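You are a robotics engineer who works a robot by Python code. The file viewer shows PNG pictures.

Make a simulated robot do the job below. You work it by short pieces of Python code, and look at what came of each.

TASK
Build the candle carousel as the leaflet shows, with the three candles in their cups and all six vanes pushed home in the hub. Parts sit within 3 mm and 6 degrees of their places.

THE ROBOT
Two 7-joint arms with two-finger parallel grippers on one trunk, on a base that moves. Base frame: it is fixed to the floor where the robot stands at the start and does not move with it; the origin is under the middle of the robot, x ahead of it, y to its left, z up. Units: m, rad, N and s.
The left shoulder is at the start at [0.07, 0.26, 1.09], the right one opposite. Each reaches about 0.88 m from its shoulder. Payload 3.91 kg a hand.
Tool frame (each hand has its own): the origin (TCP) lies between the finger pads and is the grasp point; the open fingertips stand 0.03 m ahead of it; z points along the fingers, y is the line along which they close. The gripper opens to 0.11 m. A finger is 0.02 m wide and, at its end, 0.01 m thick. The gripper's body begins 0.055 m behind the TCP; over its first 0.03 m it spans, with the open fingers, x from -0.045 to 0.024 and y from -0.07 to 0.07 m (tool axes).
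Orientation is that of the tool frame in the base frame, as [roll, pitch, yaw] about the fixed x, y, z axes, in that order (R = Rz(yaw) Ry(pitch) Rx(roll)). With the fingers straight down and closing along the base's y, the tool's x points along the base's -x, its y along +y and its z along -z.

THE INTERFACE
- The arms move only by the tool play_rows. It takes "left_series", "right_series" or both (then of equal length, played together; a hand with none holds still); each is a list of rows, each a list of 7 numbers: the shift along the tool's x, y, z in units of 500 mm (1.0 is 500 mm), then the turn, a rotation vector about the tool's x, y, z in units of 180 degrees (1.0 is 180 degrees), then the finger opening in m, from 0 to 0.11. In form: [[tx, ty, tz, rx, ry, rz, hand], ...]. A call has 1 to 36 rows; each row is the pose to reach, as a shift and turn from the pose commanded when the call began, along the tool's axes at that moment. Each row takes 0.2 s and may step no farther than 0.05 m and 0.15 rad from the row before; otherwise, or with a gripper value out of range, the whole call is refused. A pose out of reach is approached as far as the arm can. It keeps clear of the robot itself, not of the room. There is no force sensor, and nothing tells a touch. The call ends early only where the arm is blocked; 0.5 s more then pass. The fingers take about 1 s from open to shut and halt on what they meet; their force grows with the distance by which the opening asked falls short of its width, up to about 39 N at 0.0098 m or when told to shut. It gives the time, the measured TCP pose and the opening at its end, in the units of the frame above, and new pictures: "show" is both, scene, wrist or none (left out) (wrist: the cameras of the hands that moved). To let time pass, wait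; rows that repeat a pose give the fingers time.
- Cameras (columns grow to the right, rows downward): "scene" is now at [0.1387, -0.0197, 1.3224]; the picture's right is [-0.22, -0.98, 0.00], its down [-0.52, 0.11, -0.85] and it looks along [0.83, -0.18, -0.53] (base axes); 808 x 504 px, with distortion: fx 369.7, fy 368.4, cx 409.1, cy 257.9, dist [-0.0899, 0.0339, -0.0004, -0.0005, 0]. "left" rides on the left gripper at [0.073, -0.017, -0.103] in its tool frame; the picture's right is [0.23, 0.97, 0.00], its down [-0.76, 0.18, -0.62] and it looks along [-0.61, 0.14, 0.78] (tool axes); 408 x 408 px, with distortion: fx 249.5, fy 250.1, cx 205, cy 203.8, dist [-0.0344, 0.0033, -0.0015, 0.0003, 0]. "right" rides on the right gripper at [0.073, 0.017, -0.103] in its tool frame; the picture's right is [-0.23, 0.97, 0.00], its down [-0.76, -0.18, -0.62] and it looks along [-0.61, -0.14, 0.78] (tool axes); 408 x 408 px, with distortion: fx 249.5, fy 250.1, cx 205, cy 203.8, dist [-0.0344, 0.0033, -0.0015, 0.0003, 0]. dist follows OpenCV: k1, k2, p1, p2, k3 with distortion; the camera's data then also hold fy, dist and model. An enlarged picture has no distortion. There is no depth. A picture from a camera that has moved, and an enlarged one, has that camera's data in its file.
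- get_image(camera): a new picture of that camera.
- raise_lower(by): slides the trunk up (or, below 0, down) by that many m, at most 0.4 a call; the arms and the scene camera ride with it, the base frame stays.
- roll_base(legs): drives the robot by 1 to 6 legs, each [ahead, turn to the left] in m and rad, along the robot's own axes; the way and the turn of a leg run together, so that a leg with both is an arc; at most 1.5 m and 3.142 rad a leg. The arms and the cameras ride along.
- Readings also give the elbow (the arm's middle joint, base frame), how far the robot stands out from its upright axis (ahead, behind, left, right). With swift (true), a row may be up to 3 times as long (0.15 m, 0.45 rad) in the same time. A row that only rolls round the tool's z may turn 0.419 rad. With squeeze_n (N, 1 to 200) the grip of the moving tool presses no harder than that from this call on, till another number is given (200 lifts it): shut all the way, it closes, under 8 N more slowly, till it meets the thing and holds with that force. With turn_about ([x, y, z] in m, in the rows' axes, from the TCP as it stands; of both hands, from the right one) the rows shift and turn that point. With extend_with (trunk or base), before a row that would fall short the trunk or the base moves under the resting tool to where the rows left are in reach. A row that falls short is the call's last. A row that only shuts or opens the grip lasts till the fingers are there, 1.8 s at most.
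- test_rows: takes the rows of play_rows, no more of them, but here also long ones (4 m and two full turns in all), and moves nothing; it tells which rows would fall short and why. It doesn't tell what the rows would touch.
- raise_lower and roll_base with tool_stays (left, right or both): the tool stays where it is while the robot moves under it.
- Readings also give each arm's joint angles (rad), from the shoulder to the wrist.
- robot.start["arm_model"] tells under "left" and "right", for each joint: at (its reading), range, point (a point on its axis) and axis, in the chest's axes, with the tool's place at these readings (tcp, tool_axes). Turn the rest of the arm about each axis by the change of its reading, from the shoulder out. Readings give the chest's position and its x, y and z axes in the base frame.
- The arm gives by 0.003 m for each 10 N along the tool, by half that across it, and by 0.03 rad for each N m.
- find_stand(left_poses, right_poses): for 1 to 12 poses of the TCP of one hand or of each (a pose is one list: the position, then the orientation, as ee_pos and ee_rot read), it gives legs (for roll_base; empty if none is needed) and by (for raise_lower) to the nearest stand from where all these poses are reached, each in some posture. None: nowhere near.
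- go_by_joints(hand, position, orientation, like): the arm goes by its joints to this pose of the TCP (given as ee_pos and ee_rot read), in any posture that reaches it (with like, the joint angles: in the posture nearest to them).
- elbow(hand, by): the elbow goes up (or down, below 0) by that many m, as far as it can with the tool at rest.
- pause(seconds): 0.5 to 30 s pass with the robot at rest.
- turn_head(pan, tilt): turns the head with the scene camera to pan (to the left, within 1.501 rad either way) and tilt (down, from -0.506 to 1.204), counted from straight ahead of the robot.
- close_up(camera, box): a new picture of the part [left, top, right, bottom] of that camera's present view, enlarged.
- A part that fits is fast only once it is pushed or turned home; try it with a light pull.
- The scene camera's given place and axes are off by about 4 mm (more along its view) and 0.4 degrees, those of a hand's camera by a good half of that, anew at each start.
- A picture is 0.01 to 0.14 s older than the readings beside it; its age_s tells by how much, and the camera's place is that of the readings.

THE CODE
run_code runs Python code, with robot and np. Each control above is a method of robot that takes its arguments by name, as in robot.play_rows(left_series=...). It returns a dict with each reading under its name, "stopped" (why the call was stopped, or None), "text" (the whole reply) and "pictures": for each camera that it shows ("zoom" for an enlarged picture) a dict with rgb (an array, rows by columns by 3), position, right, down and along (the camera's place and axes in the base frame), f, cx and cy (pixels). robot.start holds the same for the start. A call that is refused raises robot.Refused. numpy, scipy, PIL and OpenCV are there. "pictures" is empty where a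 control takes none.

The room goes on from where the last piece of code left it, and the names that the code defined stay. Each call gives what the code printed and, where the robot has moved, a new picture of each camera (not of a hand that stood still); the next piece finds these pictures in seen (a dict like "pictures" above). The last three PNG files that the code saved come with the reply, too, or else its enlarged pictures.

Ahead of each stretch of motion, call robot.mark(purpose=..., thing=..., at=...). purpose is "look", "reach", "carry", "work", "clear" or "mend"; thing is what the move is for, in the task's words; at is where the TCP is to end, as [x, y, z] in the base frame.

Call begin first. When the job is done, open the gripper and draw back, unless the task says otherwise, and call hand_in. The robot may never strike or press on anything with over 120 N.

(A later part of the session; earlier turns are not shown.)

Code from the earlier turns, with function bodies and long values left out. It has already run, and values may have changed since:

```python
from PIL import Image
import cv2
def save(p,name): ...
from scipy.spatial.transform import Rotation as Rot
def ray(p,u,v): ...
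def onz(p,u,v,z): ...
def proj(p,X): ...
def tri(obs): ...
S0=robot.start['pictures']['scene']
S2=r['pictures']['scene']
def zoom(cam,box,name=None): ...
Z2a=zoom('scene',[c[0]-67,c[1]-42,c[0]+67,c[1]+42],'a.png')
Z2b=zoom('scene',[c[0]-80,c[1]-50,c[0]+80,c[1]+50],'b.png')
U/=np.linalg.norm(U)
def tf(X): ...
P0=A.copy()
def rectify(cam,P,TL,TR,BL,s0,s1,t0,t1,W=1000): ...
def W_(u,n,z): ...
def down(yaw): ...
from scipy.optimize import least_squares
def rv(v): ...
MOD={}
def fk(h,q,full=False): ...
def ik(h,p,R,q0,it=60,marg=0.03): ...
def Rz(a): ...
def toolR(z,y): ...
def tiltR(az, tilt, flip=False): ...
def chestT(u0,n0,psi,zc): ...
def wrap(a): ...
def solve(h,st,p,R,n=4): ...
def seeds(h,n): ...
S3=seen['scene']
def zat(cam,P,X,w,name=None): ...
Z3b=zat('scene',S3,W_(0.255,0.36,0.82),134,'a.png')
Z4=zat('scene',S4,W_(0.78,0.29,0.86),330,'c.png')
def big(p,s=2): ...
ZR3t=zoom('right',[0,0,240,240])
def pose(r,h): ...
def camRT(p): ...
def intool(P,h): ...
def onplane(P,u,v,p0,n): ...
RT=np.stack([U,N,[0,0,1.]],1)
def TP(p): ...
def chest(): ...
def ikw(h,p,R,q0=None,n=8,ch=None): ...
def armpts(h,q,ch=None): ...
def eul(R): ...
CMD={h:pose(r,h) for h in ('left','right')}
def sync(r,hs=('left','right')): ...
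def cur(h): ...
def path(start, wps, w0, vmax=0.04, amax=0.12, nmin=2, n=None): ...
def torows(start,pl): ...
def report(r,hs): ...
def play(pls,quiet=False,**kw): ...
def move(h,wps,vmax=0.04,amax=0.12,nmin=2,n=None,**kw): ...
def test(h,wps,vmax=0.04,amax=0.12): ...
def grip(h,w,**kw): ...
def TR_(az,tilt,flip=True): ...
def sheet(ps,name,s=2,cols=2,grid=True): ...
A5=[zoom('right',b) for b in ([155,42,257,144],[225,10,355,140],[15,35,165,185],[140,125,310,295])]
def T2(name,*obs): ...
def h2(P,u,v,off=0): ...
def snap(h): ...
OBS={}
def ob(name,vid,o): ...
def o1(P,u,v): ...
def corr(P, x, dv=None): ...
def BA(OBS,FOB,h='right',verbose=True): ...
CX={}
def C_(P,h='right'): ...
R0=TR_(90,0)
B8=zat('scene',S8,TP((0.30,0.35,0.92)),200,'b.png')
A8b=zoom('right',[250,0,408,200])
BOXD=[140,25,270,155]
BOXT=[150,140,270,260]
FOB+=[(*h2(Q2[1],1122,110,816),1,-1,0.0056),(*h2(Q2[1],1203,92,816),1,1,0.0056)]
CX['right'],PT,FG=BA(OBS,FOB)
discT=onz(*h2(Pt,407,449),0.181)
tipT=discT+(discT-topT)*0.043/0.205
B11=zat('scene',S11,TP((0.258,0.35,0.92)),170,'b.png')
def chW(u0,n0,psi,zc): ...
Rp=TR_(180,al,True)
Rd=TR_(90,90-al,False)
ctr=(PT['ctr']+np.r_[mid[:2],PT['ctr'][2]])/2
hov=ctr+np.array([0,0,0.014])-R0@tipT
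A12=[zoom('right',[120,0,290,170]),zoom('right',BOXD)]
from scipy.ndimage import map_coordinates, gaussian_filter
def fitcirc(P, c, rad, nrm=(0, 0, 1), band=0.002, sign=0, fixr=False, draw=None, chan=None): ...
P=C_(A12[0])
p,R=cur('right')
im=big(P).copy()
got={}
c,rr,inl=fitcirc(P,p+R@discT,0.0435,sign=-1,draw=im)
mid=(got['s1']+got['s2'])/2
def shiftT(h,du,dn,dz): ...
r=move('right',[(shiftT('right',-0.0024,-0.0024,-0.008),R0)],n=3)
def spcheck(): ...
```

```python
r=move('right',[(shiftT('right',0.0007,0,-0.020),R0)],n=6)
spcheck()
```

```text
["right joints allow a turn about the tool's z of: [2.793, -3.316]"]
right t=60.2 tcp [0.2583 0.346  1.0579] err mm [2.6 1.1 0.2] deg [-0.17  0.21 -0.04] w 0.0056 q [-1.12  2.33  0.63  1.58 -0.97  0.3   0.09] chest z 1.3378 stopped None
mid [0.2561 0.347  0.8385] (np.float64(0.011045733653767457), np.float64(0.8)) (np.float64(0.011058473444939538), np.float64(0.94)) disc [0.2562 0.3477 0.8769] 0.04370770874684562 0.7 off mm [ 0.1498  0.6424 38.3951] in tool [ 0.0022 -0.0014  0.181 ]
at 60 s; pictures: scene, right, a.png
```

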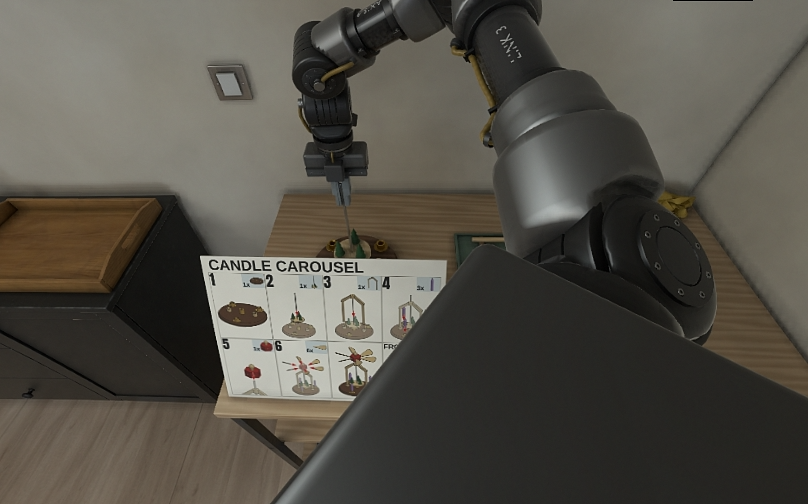

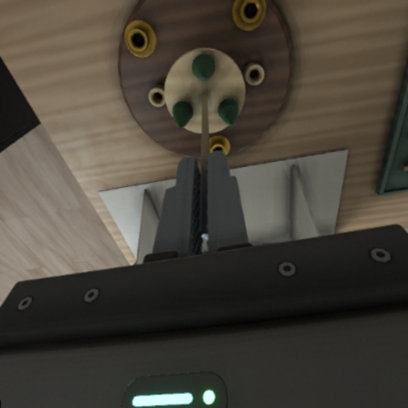

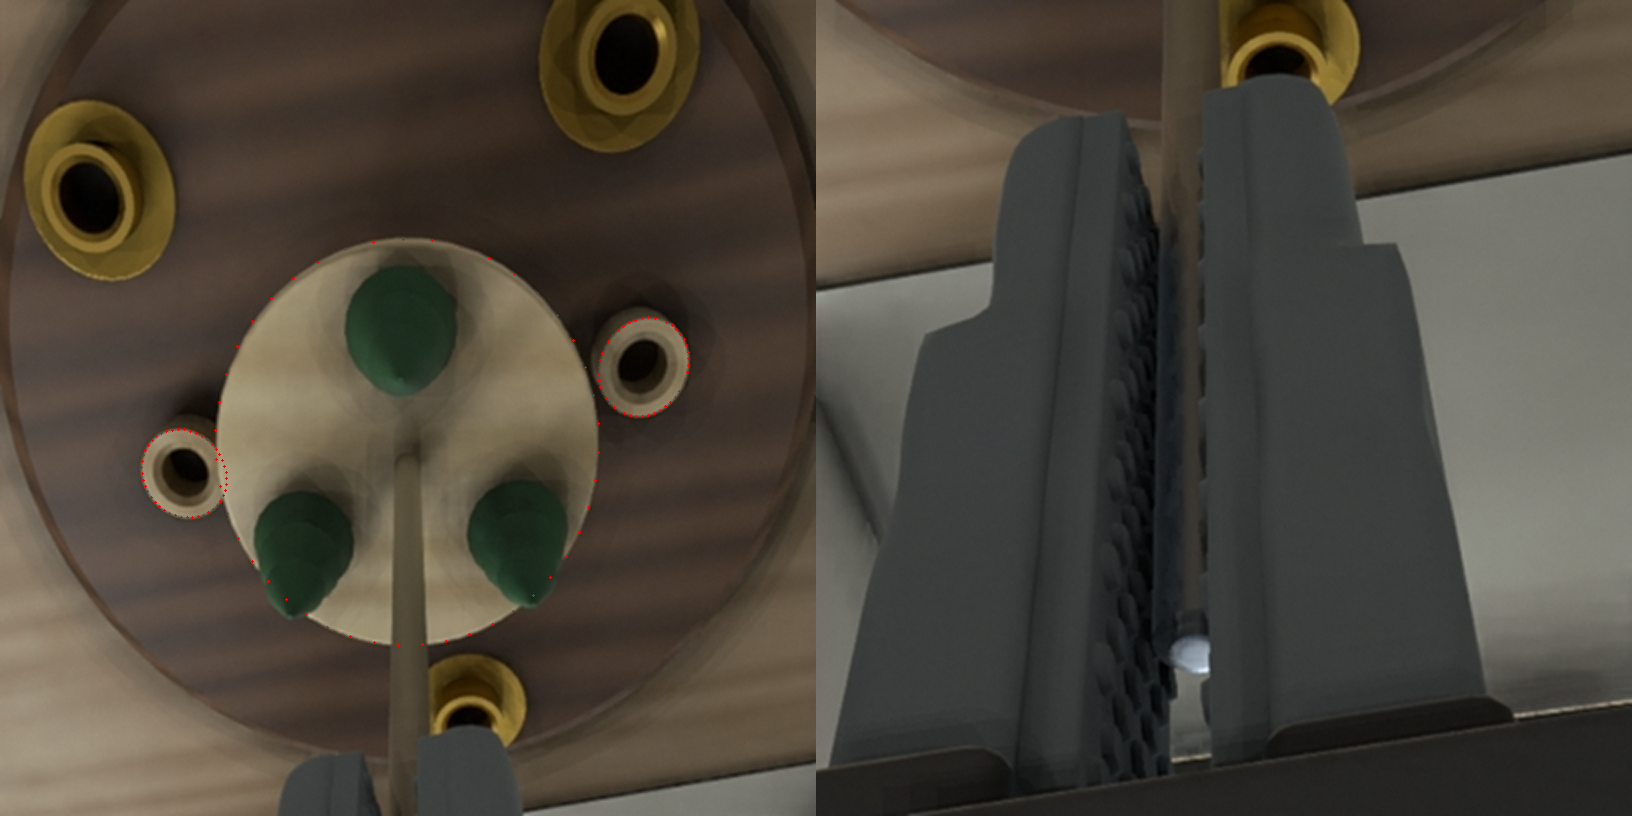

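```python
r=move('right',[(shiftT('right',0,0,-0.012),R0)],n=5)
spcheck()
```

```text
["right joints allow a turn about the tool's z of: [2.793, -3.316]"]
right t=61.7 tcp [0.259  0.3456 1.0461] err mm [3.2 0.7 0.4] deg [ 0.    0.32 -0.04] w 0.0056 q [-1.15  2.32  0.66  1.58 -0.97  0.27  0.09] chest z 1.3386 stopped None
mid [0.2564 0.3492 0.8385] (np.float64(0.011048105115756626), np.float64(0.88)) (np.float64(0.011039708848284535), np.float64(0.91)) disc [0.2566 0.3496 0.8651] 0.04365655239486739 0.74 off mm [ 0.216   0.4472 26.6019] in tool [ 0.004  -0.0013  0.181 ]
at 62 s; pictures: scene, right, a.png
```

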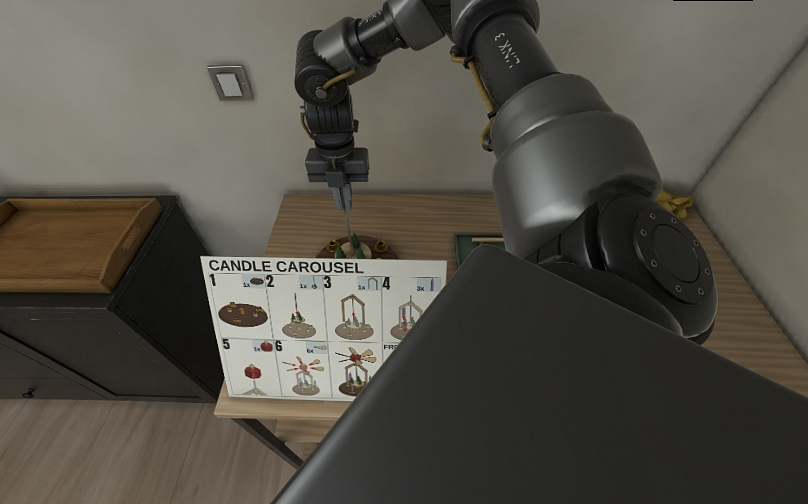

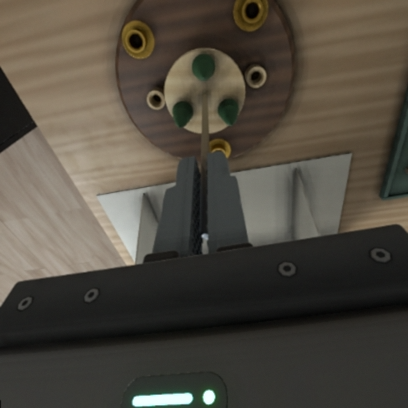

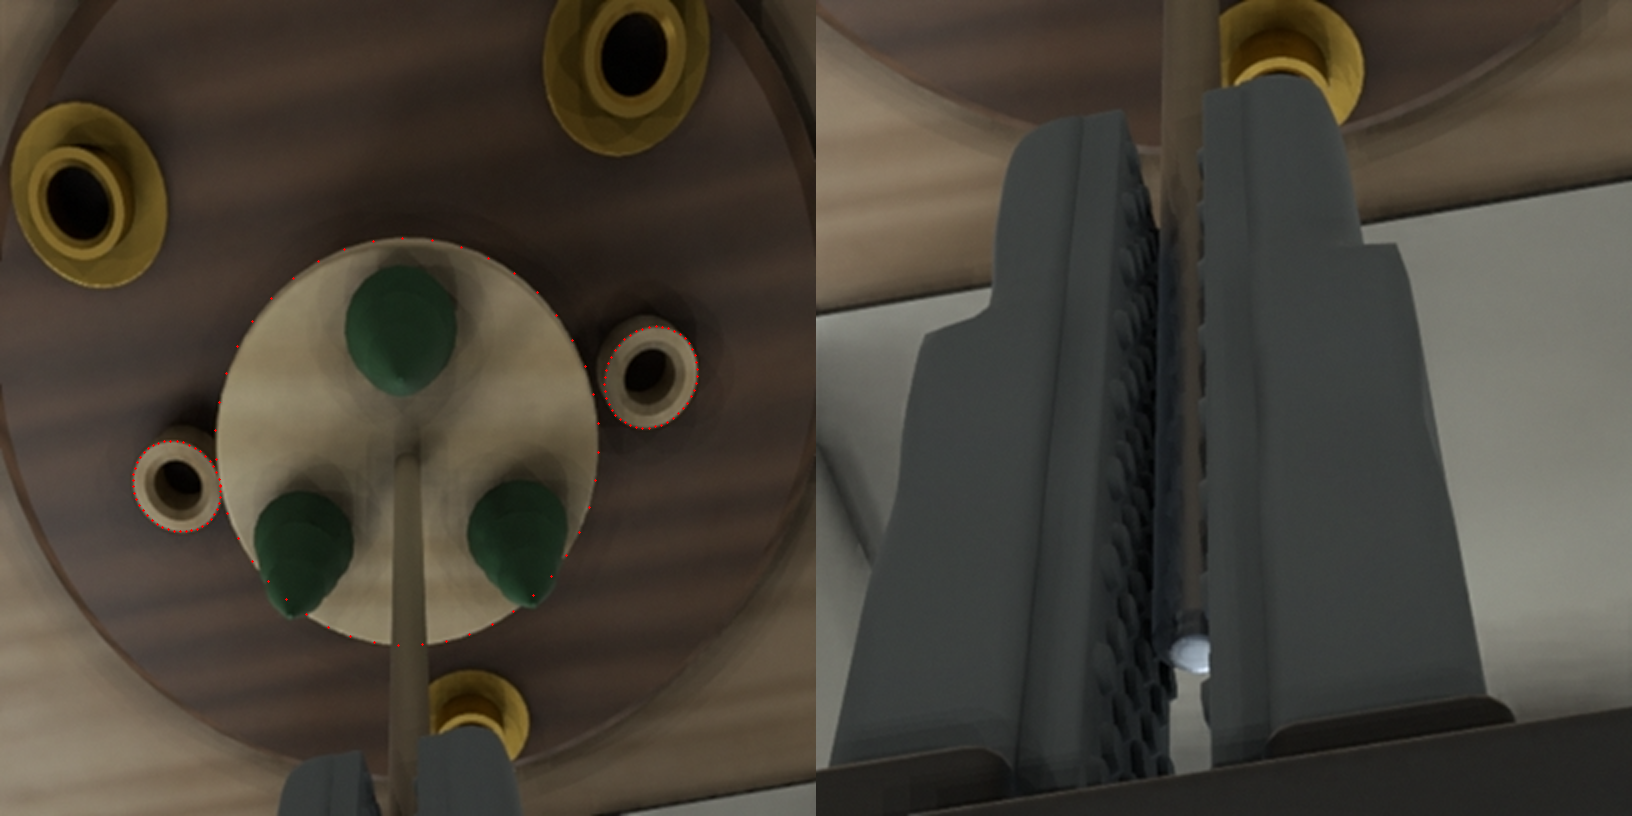

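```python
robot.mark(purpose='work',thing='spindle with the trees',at=list(shiftT('right',0,0,-0.007)))
test('right',[(shiftT('right',0,0,-0.007),R0)],vmax=0.003)
r=move('right',[(shiftT('right',0,0,-0.007),R0)],n=4)
spcheck()
```

```text
every row is in reach
["right joints allow a turn about the tool's z of: [2.793, -3.316]"]
right t=62.9 tcp [0.2589 0.3455 1.0411] err mm [3.2 0.5 2.4] deg [0.17 0.21 0.02] w 0.0056 q [-1.14  2.34  0.61  1.58 -0.93  0.29  0.11] chest z 1.3378 stopped None
mid [0.2571 0.3484 0.8385] (np.float64(0.0110422129117057), np.float64(0.97)) (np.float64(0.011035870680759152), np.float64(0.93)) disc [0.2572 0.3487 0.8601] 0.043738985970847355 0.72 off mm [ 0.1698  0.2813 21.6076] in tool [ 0.0026 -0.001   0.181 ]
at 63 s; pictures: scene, right, a.png
```

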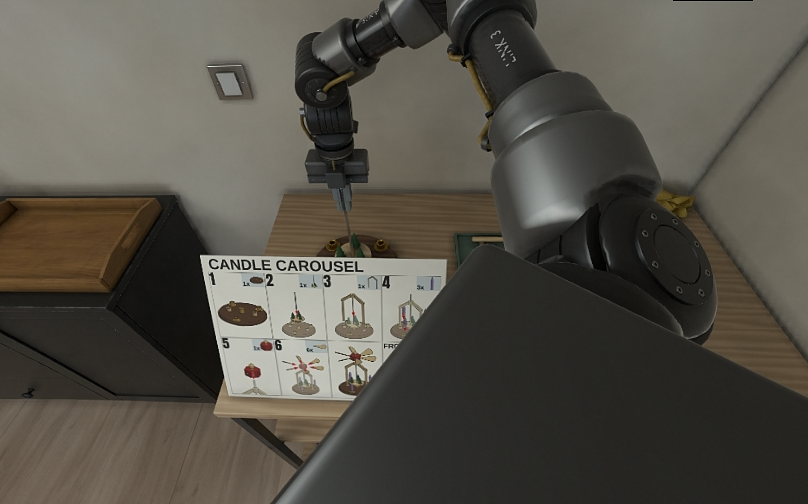

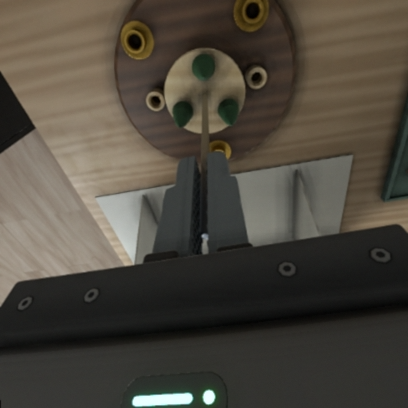

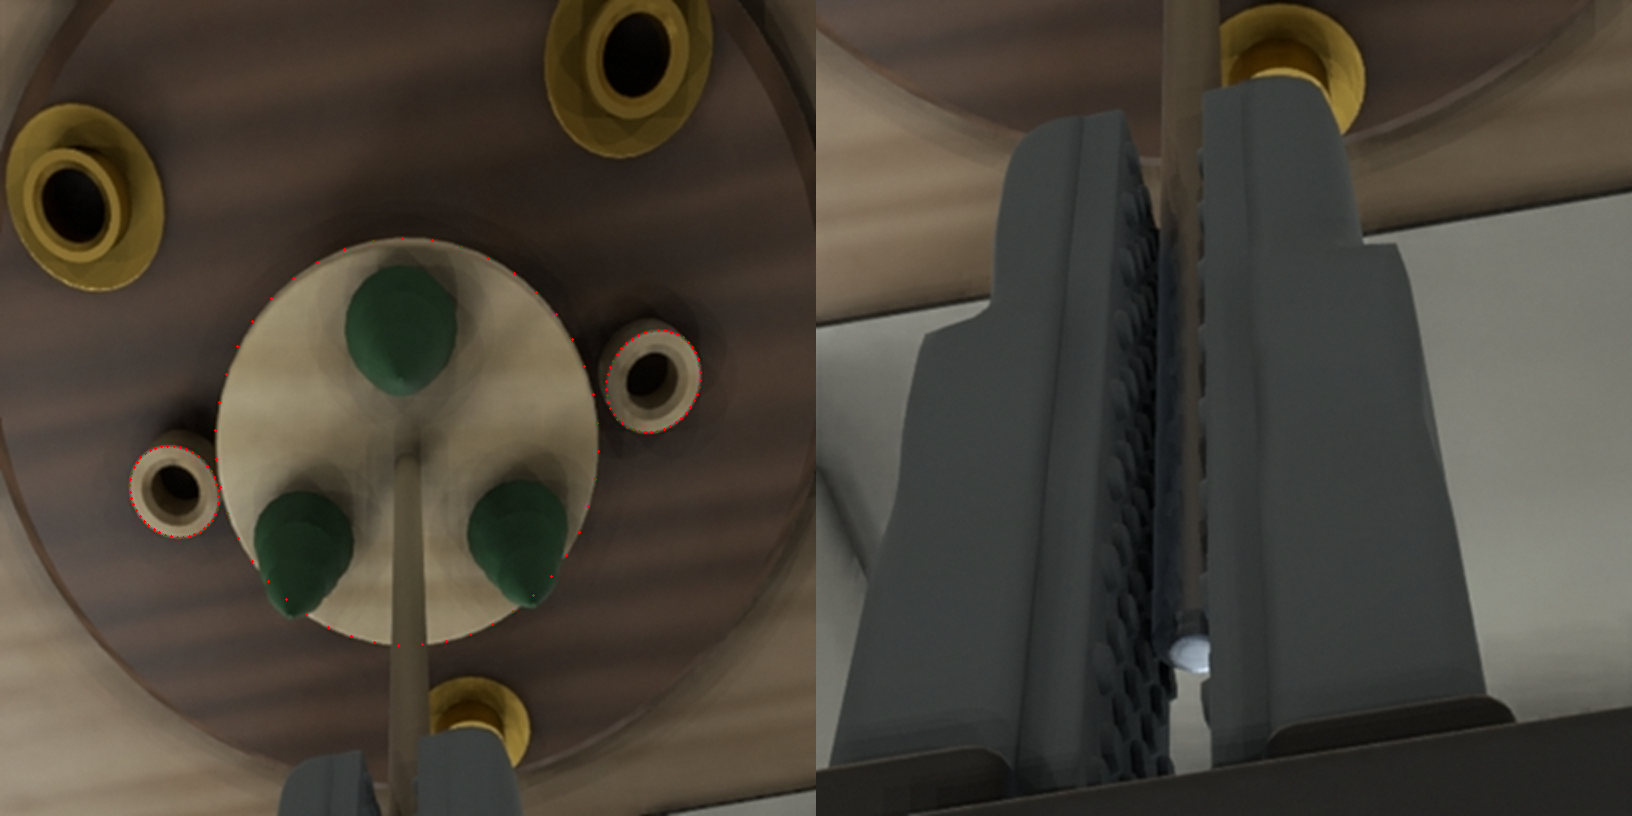

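```python
r=move('right',[(shiftT('right',0,0,-0.003),R0)],n=2)
spcheck()
```

```text
["right joints allow a turn about the tool's z of: [2.793, -3.316]"]
right t=63.4 tcp [0.2568 0.3446 1.0411] err mm [ 1.1 -0.4  5.4] deg [ 0.46  0.03 -0.1 ] w 0.0056 q [-1.14  2.35  0.61  1.58 -0.93  0.29  0.11] chest z 1.3373 stopped None
mid [0.2558 0.3477 0.8385] (np.float64(0.011063111081590108), np.float64(0.94)) (np.float64(0.011071963826076291), np.float64(0.91)) disc [0.2559 0.348  0.8601] 0.0438255229332149 0.7 off mm [ 0.0994  0.2371 21.6224] in tool [ 0.002  -0.0008  0.181 ]
at 63 s; pictures: scene, a.png
```

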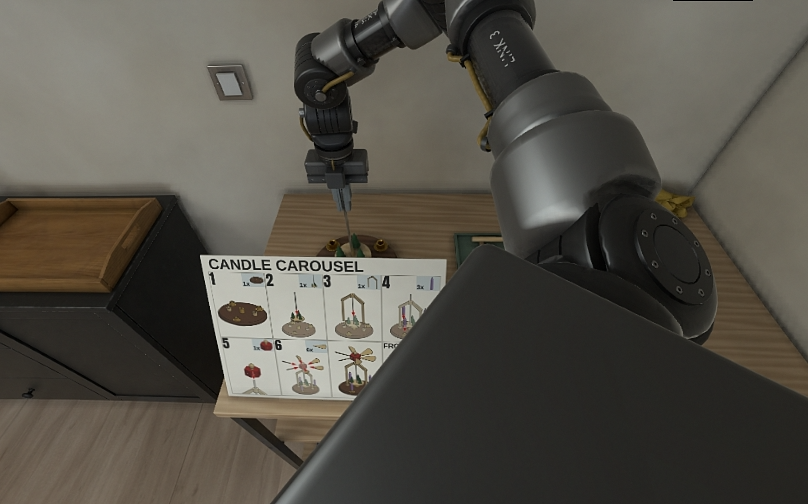

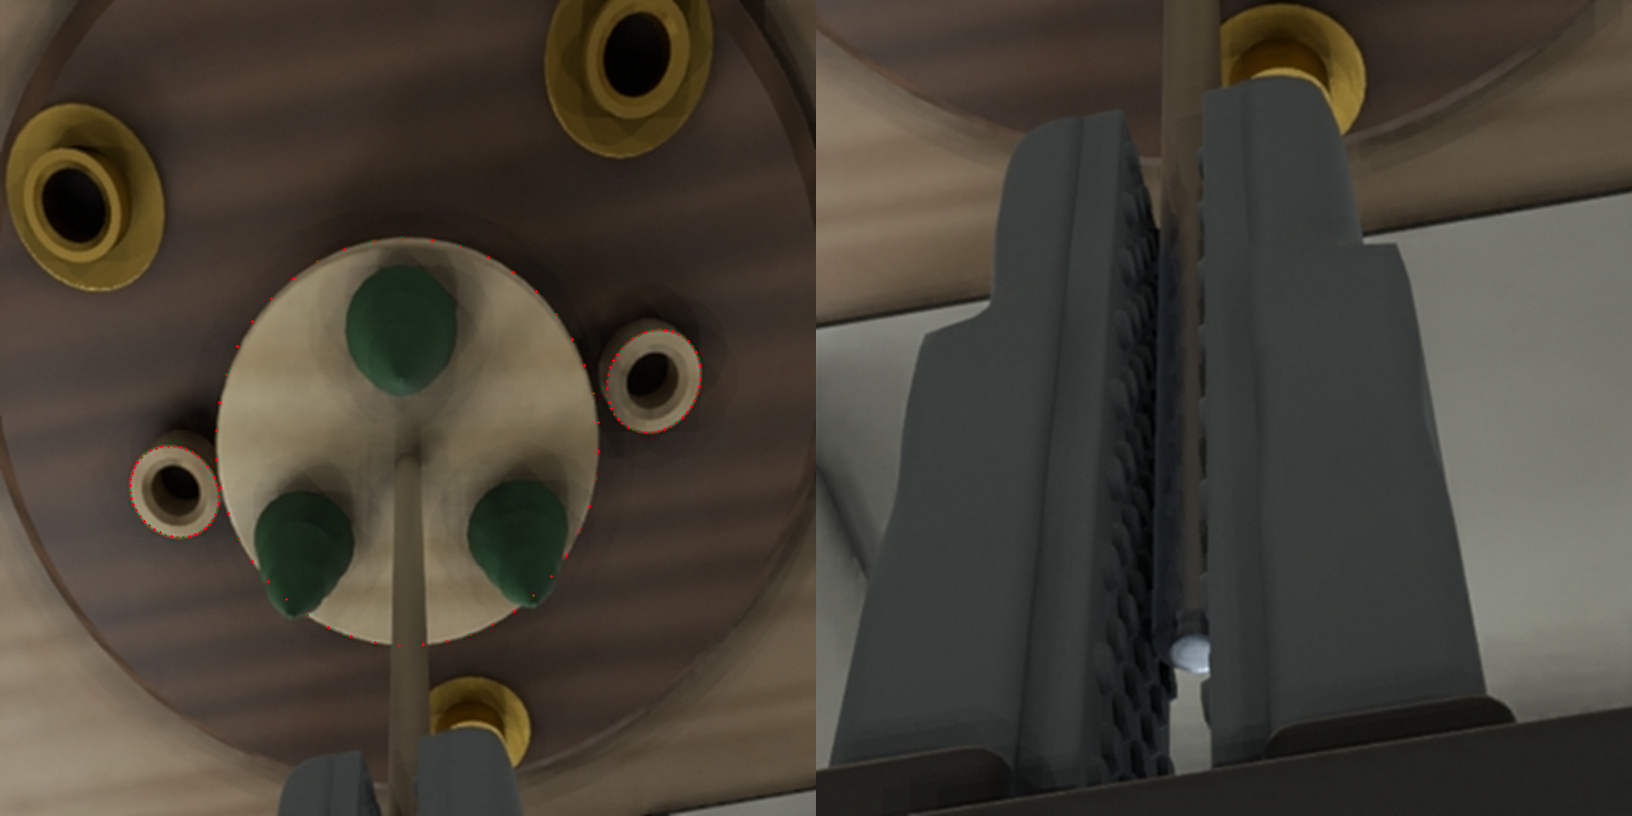

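```python
robot.mark(purpose='clear',thing='spindle with the trees',at=list(shiftT('right',0,0,0.10)))
p1=shiftT('right',0,0,0.005)
r=play({'right':[(p1,R0,0.0),(p1,R0,0.03),(p1,R0,0.04),(p1,R0,0.04)]+path((p1,R0),[(p1+np.array([0,0,0.095]),R0)],0.04,0.03)})
R13=snap('right');A13=[zat('right',R13,TP((0.257,0.348,0.85)),150),zat('right',R13,TP((0.257,0.348,1.06)),80)];sheet(A13,'a.png')
S13=snap('scene');B13=zat('scene',S13,TP((0.3,0.3,1.0)),240,'b.png')
```

```text
["right joints allow a turn about the tool's z of: [2.967, -3.142]"]
right t=66.3 tcp [0.2576 0.3465 1.135 ] err mm [ 1.9  1.5 -0.7] deg [-0.11  0.03 -0.1 ] w 0.0406 q [-0.92  2.36  0.59  1.61 -1.06  0.43  0.09] chest z 1.3369 stopped None
at 66 s; pictures: scene, right, a.png, b.png
```

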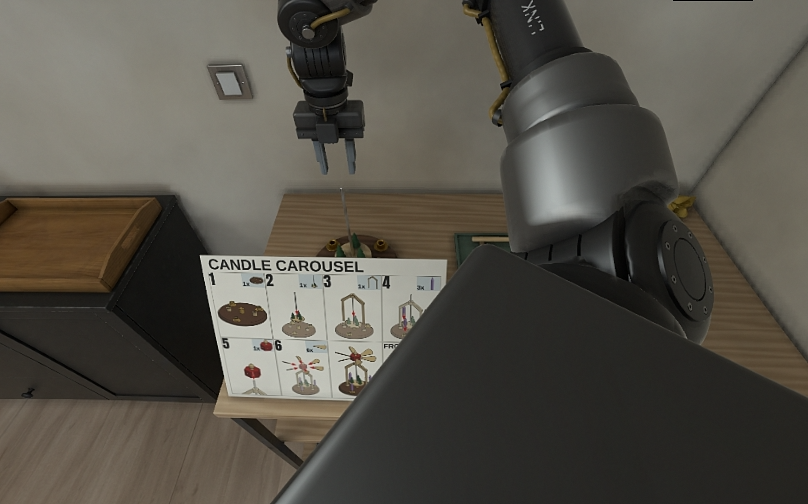

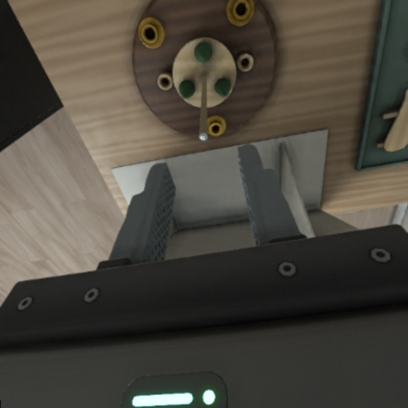

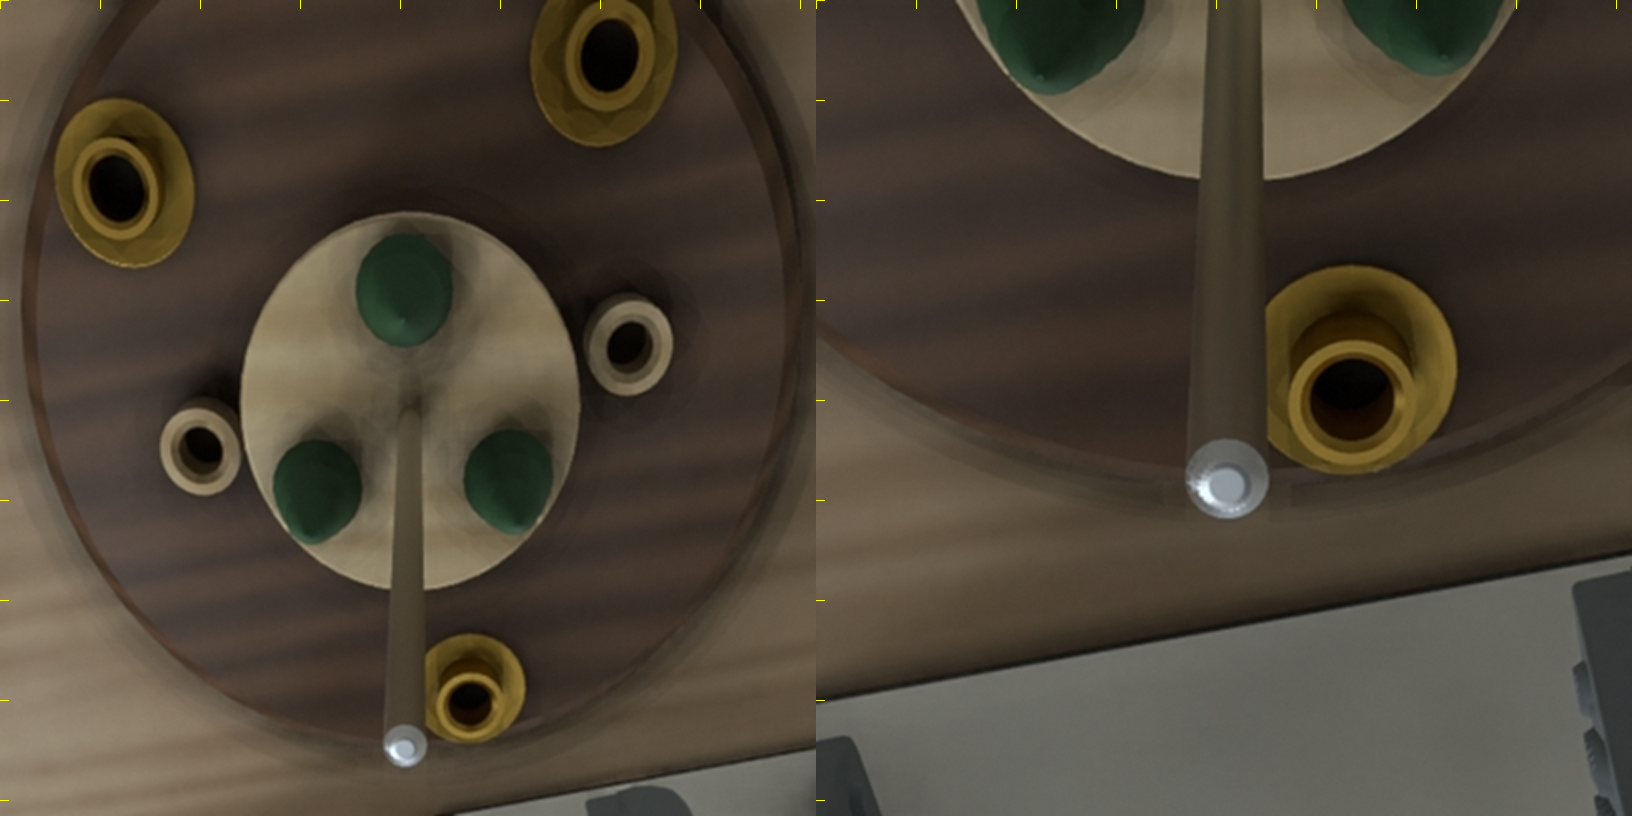

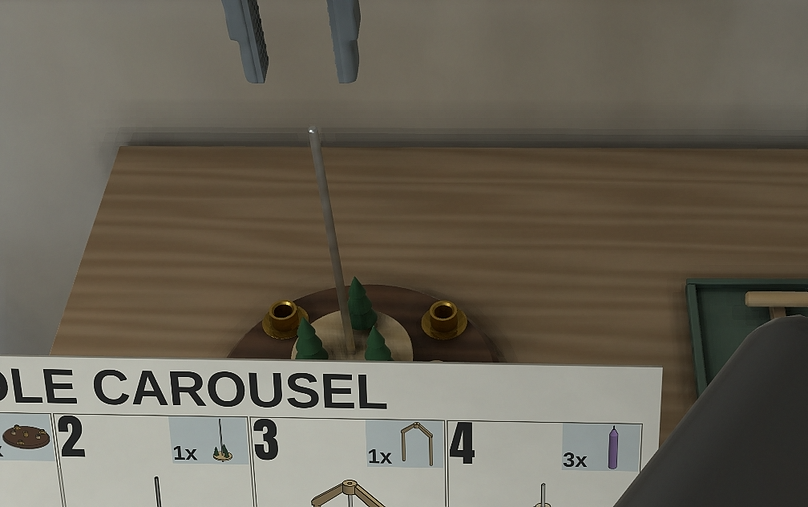

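```python
P=C_(A13[0]);p,R=cur('right')
cc=[fitcirc(P,got[k],0.011,sign=-1) for k in ('s1','s2')];print([(tf(c[0]),c[1:]) for c in cc])
c,rr,inl=fitcirc(P,TP((0.2565,0.348,0.860)),0.0437,sign=-1);print('disc',tf(c),rr,inl)
spt=onz(*h2(C_(A13[1]),1227,486,816),1.065);print('top',tf(spt))
cA=TP((0.1972,0.4115,0.838));cB=TP((0.3200,0.4095,0.838));ct=TP((0.2568,0.348,0.848))
SO=[(Z2a,426,202,ct),(Z2a,245,251,cA),(Z2a,394,107,cB),(Z2a,355,290,TP((0.1968,0.349,0.8385))),(Z2a,493,143,TP((0.3168,0.3473,0.8385))),
(Z3b,294,86,cA),(Z3b,582,233,cB),(B8,244,298,cA),(B8,444,276,cB),(B11,534,271,cB),(B13,283,308,cA),(B13,445,308,cB),(B13,313,129,spt),
(B13,266,82,p+R@[-0.01,-0.021,0.0263]),(B13,340,82,p+R@[-0.01,0.021,0.0263]),(Z2b,452,104,PT['w1']),(Z2b,373,87,PT['w2']),(Z2b,296,71,PT['w3']),(Z2b,36,367,PT['footB']),(Z4,140,206,PT['footB']),(Z4,162,290,PT['footF'])]
def res(x): return np.r_[np.concatenate([(proj(corr(P_,x),X)[0]-[u,v])/P_['f']/0.0012 for P_,u,v,X in SO]),x[:3]/0.004,x[3:]/0.008]
s=least_squares(res,np.zeros(6),x_scale=1e-3);CX['scene']=s.x;print(s.x[:3]*1e3,np.degrees(s.x[3:]),np.round(s.fun,1))
def CS(P): return corr(P,CX['scene'])
T2('TL',(CS(S0),321,226),(CS(S2),362,290),(CS(S13),200.5,255),(CS(S3),408,292))
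T2('TR',(CS(S0),429,155),(CS(Z2b),353,219),(CS(B13),662,367),(CS(B8),701,322))
```

```text
[(array([0.1969, 0.3482, 0.8385]), (np.float64(0.011073306709600148), np.float64(0.98))), (array([0.3167, 0.3466, 0.8385]), (np.float64(0.011103968925294718), np.float64(0.92)))]
disc [0.2568 0.348  0.86  ] 0.043903780904616774 0.8
top [0.2564 0.3472 1.065 ]
[7.1667 0.8803 4.5093] [0.4168 0.2688 0.0725] [-1.2 -0.9 -0.2 -1.2 -0.5 -0.4 -1.2 -0.2 -0.7  0.5  1.8  1.3  0.2  1.1  2.3 -0.9 -0.  -0.   0.3  0.2  2.   0.1 -0.8  1.  -0.2  1.5 -0.6  0.5 -0.7
  0.5 -1.2  0.7 -1.1  0.4 -0.3  0.7 -0.3 -1.2  1.8 -0.9 -0.  -3.4  1.8  0.2  1.1  0.9  0.6  0.2]
TL [0.0311 0.172  1.0661] [0.0004, 0.0038, 0.0008, 0.0029]
TR [0.4526 0.1572 1.0689] [0.0023, 0.0016, 0.0008, 0.0]
at 66 s; pictures: none, as the robot has not moved
```

```python
def margin(h,q):
    r_=MOD[h]['rng'].copy();r_[6]=[-3.0,3.0];return np.minimum(q-r_[:,0],r_[:,1]-q).min()
def manifold(h,p,R,ch=None,n=10):
    c,Rc=ch or chest();pl=Rc.T@(np.array(p)-c);Rl=Rc.T@R;out=[]
    for q in ikw(h,p,R,ch=ch,n=n):
        if any(np.abs(wrap(q-o)).max()<0.15 for o in out): continue
        for sg in (1,-1):
            qq=q.copy();prev=None
            for k in range(60):
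                pp,RR,pts,axs=fk(h,qq,True);J=np.vstack([np.cross(axs,pp-pts).T,axs.T]);nv=np.linalg.svd(J)[2][-1]
                nv=nv*sg if prev is None else nv*np.sign(nv@prev);prev=nv
                q2,e=ik(h,pl,Rl,qq+0.15*nv,it=8)
                if e>1e-3 or np.linalg.norm(q2-qq)<0.04: break
                qq=q2;o=qq.copy();o[6]=wrap(o[6]);out.append(o)
        out.append(q)
    return out
def best(h,p,R,ch=None,k=3,n=6):
    o=manifold(h,p,R,ch,n);o.sort(key=lambda q:-margin(h,q));sel=[]
    for q in o:
        if all(np.abs(q-s_).max()>0.7 for s_ in sel): sel.append(q)
    for q in sel[:k]: print('    m=%.2f'%margin(h,q),np.round(q,2),np.round(armpts(h,q,ch)[1:4],2).tolist())
    return sel[:k]
def chz(z): c,Rc=chest();c=c.copy();c[2]=z;return c,Rc
for zc,nm,p,R in [(1.2,'pick',(0.68,0.31,0.84),Rp),(1.27,'pick',(0.68,0.31,0.84),Rp),(1.338,'pick',(0.68,0.31,0.84),Rp),(1.338,'hi',(0.317,0.339,1.02),Rd),(1.338,'lo',(0.317,0.339,0.944),Rd),(1.42,'hi',(0.317,0.339,1.02),Rd),(1.42,'lo',(0.317,0.339,0.944),Rd)]:
    print(zc,nm);best('right',TP(p),R,chz(zc))
```

```text
1.2 pick
    m=0.26 [ 1.75  2.1  -2.3   1.34 -0.66  0.96 -2.74] [[0.85, 0.09, 1.15], [0.84, 0.29, 1.02], [0.84, 0.31, 0.95]]
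    m=0.11 [ 1.47  2.   -2.45  1.39  0.05  1.01 -2.32] [[0.84, 0.11, 1.19], [0.84, 0.26, 1.01], [0.84, 0.31, 0.95]]
    m=-0.06 [-1.12  0.99  0.94  1.21 -1.19  0.82 -3.06] [[0.84, 0.08, 1.1], [0.85, 0.31, 1.03], [0.84, 0.31, 0.95]]
1.27 pick
    m=0.31 [-0.81  1.32 -0.77  0.96  1.16  0.88 -1.6 ] [[0.78, 0.17, 1.18], [0.88, 0.25, 0.98], [0.84, 0.31, 0.95]]
    m=0.09 [-0.77  1.02  0.63  0.85 -1.35  0.79  2.91] [[0.8, 0.12, 1.12], [0.85, 0.32, 1.02], [0.84, 0.31, 0.95]]
    m=0.09 [-1.06  1.07  0.51  1.11 -0.73  0.98 -2.91] [[0.82, 0.11, 1.16], [0.83, 0.3, 1.03], [0.84, 0.31, 0.95]]
1.338 pick
    m=0.58 [-0.56  1.12 -0.75  0.72  0.88  1.1  -1.77] [[0.77, 0.14, 1.17], [0.86, 0.24, 0.98], [0.84, 0.31, 0.95]]
    m=0.36 [-0.79  1.13 -0.21  0.93  0.1   1.12 -2.4 ] [[0.79, 0.13, 1.2], [0.83, 0.26, 1.01], [0.84, 0.31, 0.95]]
    m=0.24 [-0.22  1.08 -0.36  0.34 -1.22  1.27  2.74] [[0.72, 0.17, 1.15], [0.82, 0.34, 1.02], [0.84, 0.31, 0.95]]
1.338 hi
    m=0.17 [ 1.8   0.92 -2.3   2.02 -1.3  -0.65 -2.63] [[0.48, 0.29, 1.37], [0.29, 0.23, 1.25], [0.32, 0.23, 1.18]]
1.338 lo
    m=0.27 [ 1.59  0.89 -2.28  1.88 -1.13 -0.76 -2.73] [[0.47, 0.29, 1.32], [0.3, 0.24, 1.17], [0.32, 0.23, 1.1]]
1.42 hi
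    m=0.24 [ 1.54  0.9  -2.22  1.87 -1.14 -0.78 -2.76] [[0.48, 0.29, 1.39], [0.3, 0.24, 1.25], [0.32, 0.23, 1.18]]
1.42 lo
    m=0.62 [ 0.14  0.69 -0.21  1.7  -0.8  -1.38  2.01] [[0.6, 0.14, 1.13], [0.39, 0.25, 1.13], [0.32, 0.23, 1.1]]
    m=0.62 [ 0.07  0.44 -0.21  1.7   0.76 -1.39  0.44] [[0.56, 0.07, 1.08], [0.35, 0.17, 1.07], [0.32, 0.23, 1.1]]
    m=0.58 [ 0.03  0.58 -0.16  1.74 -0.08 -1.42  1.28] [[0.6, 0.1, 1.1], [0.39, 0.21, 1.1], [0.32, 0.23, 1.1]]
at 66 s; pictures: none, as the robot has not moved
```

```python
gA=np.array([0.668,0.3105,0.8315]);tcpA=TP(gA)-0.015*Rp[:,2];print(tf(tcpA))
def slerp(Ra,Rb,t): return Ra@rv(Rot.from_matrix(Ra.T@Rb).as_rotvec()*t)
wps=[(TP((0.40,0.34,1.125)),slerp(R0,Rp,0.22),0.04),(TP((0.62,0.315,1.01)),slerp(R0,Rp,0.75),0.04),(tcpA+np.array([0,0,0.05]),Rp,0.036)]
test('right',wps+[(tcpA,Rp)])
```

```text
[0.6803 0.3105 0.8401]
every row is in reach
at 66 s; pictures: scene
```

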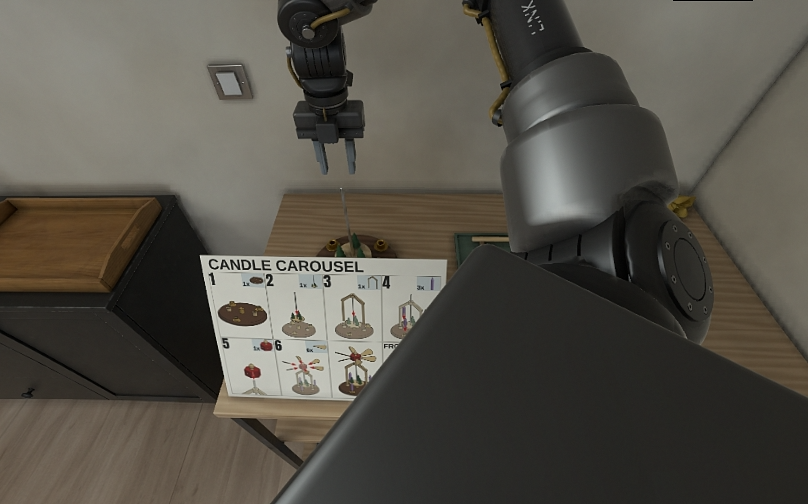

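```python
robot.mark(purpose='reach',thing='arch',at=list(tcpA))
r=move('right',wps,vmax=0.04,amax=0.12)
R14=snap('right');A14=[zoom('right',[0,0,260,260]),zoom('right',[148,0,408,260])];sheet(A14,'a.png')
print(armpts('right',np.array(r['right_joint angles'])))
```

```text
["right joints allow a turn about the tool's z of: [6.283, -1.745]"]
right t=71.9 tcp [0.6817 0.3121 0.8877] err mm [ 1.4  1.6 -2.4] deg [-0.05  0.    0.05] w 0.0369 q [-0.43  1.18 -1.23  0.57  1.48  0.85 -1.25] chest z 1.3357 stopped None
[[ 0.5157 -0.0886  1.3357]
 [ 0.7644  0.1507  1.1774]
 [ 0.8909  0.2581  1.0122]
 [ 0.8384  0.3131  0.9976]
 [ 0.6828  0.3128  0.8885]]
at 72 s; pictures: scene, right, a.png
```

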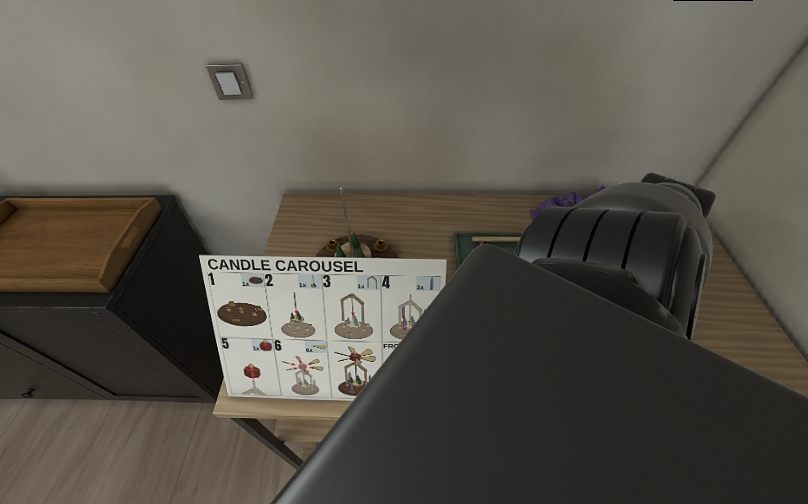

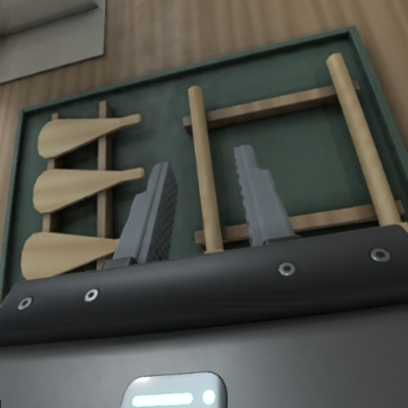

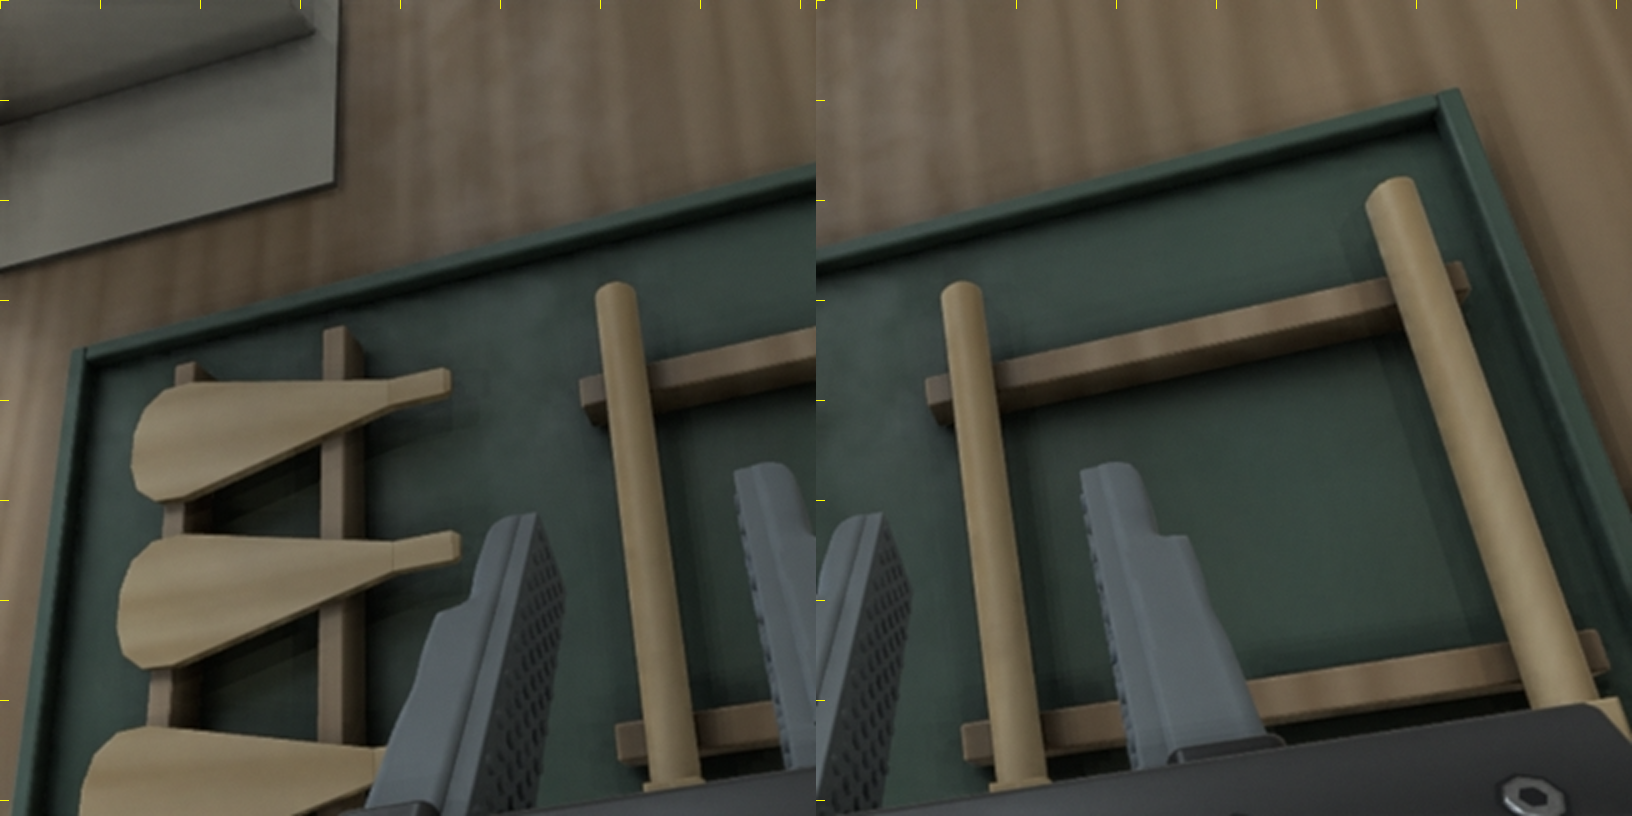

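```python
ob('v6',14,h2(A14[0],449,379));ob('v5',14,h2(A14[0],458,544));ob('acB',14,h2(A14[1],1614,699,816))
ob('r1F',14,h2(A14[0],580,379));ob('r1F',5,h2(A5[2],374,637));ob('r1F',8,h2(A8b,637,321))
ob('r2F',14,h2(A14[0],615,725));ob('r2F',5,h2(A5[2],641,581))
ob('r1B',14,h2(A14[1],1460,262,816));ob('r1B',5,h2(A5[2],117,192))
ob('vr1',14,h2(A14[0],323,328));ob('vr1',8,h2(A8b,503,536))
ob('trayFL',14,h2(A14[0],72,350));ob('trayFL',8,h2(A8b,421,747))
ob('trayBL',14,h2(A14[1],1457,89,816));ob('trayBL',3,h2(ZR3t,603,408))
CX['right'],PT,FG=BA(OBS,FOB)
def plane_of(P,a,b):
    o,d1=ray(*h2(P,*a));_,d2=ray(*h2(P,*b));n=np.cross(d1,d2);return o,n/np.linalg.norm(n)
def line_from(pls,u):
    A=np.array([n for o,n in pls]+[U]);b=np.array([o@n for o,n in pls]+[P0@U+u]);return np.linalg.lstsq(A,b,rcond=None)[0]
LF=[plane_of(C_(A14[0]),(616,297),(675,770)),plane_of(C_(A5[2]),(290,620),(640,541))]
LB=[plane_of(C_(A14[1]),(1392-816,195),(1566-816,700)),plane_of(C_(A5[2]),(70,267),(480,160))]
for L in (LF,LB): print(tf(line_from(L,0.56)),tf(line_from(L,0.69)))
P=C_(A14[0]);print('leg dia',np.linalg.norm(onz(*h2(P,650,770),0.831)-onz(*h2(P,699,765),0.831)),'rail2',tf(onz(*h2(P,615,725),0.825)),tf(onz(*h2(P,618,750),0.825)),'shoulder',tf(onz(*h2(P,644,781),0.837)),tf(onz(*h2(P,703,777),0.837)))
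print('foot top edge',tf(onz(*h2(P,615,281),0.837)),tf(onz(*h2(C_(A14[1]),1397,177,816),0.837)))
print('floor',T2('fl',h2(C_(A14[0]),364,345),h2(C_(A8b),493,526)))
```

```text
cam mm [-1.1814 -3.4639 -0.1963] +- [0.2345 0.7751 0.8637] deg [-0.1048  0.1843 -0.0952] +- [0.0953 0.0775 0.0696] finger [0.0276 0.0098 0.0008] cost 77.18393884256744 223
top [0.8447 0.3668 1.056 ] [0.9 0.7 1.9]
disc [0.8453 0.3682 0.8664] [ 2.2  2.  12. ]
tree1 [0.8458 0.3959 0.9118] [ 1.6  1.2 10.9]
tree2 [0.8194 0.3491 0.8945] [2.2 1.3 7.3]
acB [0.7009 0.4329 0.8348] [0.6 0.6 1.5]
acB2 [0.7087 0.4324 0.8288] [2.6 1.6 7.5]
acF [0.7026 0.3025 0.8417] [0.9 0.6 1.9]
footB [0.5577 0.4285 0.83  ] [1.1 0.9 2.1]
footF [0.5563 0.3094 0.8312] [0.6 0.6 1.2]
v6 [0.5716 0.2533 0.8247] [0.7 0.6 1.2]
v5 [0.6265 0.253  0.8249] [0.7 0.6 1.2]
v4 [0.6861 0.2456 0.825 ] [ 7.5  1.8 11.3]
v2 [0.8017 0.2447 0.8246] [3.4 2.6 7.4]
v1 [0.8614 0.2447 0.8241] [ 4.6  6.4 15. ]
w1 [0.9621 0.2693 0.8948] [0.8 3.7 5.9]
w2 [0.963  0.3388 0.8946] [0.7 2.6 5.7]
w3 [0.9645 0.4078 0.8929] [1.1 1.4 4.7]
ring [0.7537 0.3644 0.8238] [ 6.1  0.6 17.8]
ctr [0.2592 0.3484 0.8482] [0.9 0.8 2.2]
s1 [0.1989 0.349  0.8392] [1.2 0.9 2.5]
s2 [0.3186 0.3475 0.8393] [0.7 0.7 2.1]
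cA [0.1992 0.4114 0.8394] [1.2 1.1 3. ]
cB [0.3215 0.4093 0.8373] [0.7 0.7 2.3]
cC [0.2576 0.2604 0.8384] [1.  0.8 2. ]
r1F [0.5791 0.2926 0.821 ] [0.7 0.7 1.2]
r2F [0.684  0.2907 0.82  ] [1.4 0.7 3.5]
r1B [0.5817 0.4422 0.8212] [0.8 1.  1.7]
vr1 [0.539  0.2111 0.8223] [1.  1.  1.3]
trayFL [0.5131 0.1054 0.8146] [1.2 1.  1.4]
trayBL [0.5169 0.4626 0.8142] [0.9 1.7 1.9]
[0.56   0.3047 0.8194] [0.69  0.302 0.814]
[0.56   0.4273 0.8264] [0.69   0.4253 0.8275]
leg dia 0.011880671433688202 rail2 [0.6859 0.2897 0.825 ] [0.6923 0.2897 0.825 ] shoulder [0.7022 0.2974 0.837 ] [0.7034 0.3111 0.837 ]
foot top edge [0.5626 0.3073 0.837 ] [0.5641 0.4242 0.837 ]
fl [0.5387 0.216  0.8099] [0.0008, 0.0008]
floor [ 1.0992 -0.2724  0.8099]
at 72 s; pictures: none, as the robot has not moved
```

```python
def below(P,top,bot,z):
    X=onz(*h2(P,*top),z);o,d=ray(*h2(P,*bot));t=((X-o)[:2]@d[:2])/(d[:2]@d[:2]);return tf(o+t*d),tf(X)
P=C_(A14[0]);print(below(P,(344,326),(364,345),0.8223),below(P,(582,402),(593,428),0.821))
P=C_(A14[1]);print(below(P,(1436-816,97),(1438-816,126),0.814))
T2('leaflet foot',h2(C_(A14[0]),334,182),h2(C_(A8b),293,592))
def lin_at(pl,u,z):
    o,n=pl;return np.linalg.solve(np.array([n,U,[0,0,1.]]),[o@n,P0@U+u,z])
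for pl in LF+LB: print(tf(lin_at(pl,0.56,0.827)),tf(lin_at(pl,0.69,0.827)))
Pz=[zat('right',R14,TP((0.579,0.293,0.815)),68),zat('right',R14,TP((0.54,0.21,0.815)),68)];sheet(Pz,'a.png')
```

```text
(array([0.5399, 0.2159, 0.8115]), array([0.5404, 0.2151, 0.8223])) (array([0.5878, 0.2901, 0.8067]), array([0.5877, 0.2905, 0.821 ]))
(array([0.5202, 0.458 , 0.8051]), array([0.5182, 0.4549, 0.814 ]))
leaflet foot [0.4543 0.2011 0.8032] [0.0006, 0.0006]
[0.56   0.3057 0.827 ] [0.69   0.3037 0.827 ]
[0.56   0.3073 0.827 ] [0.69   0.3065 0.827 ]
[0.56  0.427 0.827] [0.69   0.4256 0.827 ]
[0.56   0.4273 0.827 ] [0.69   0.4253 0.827 ]
at 72 s; pictures: a.png
```

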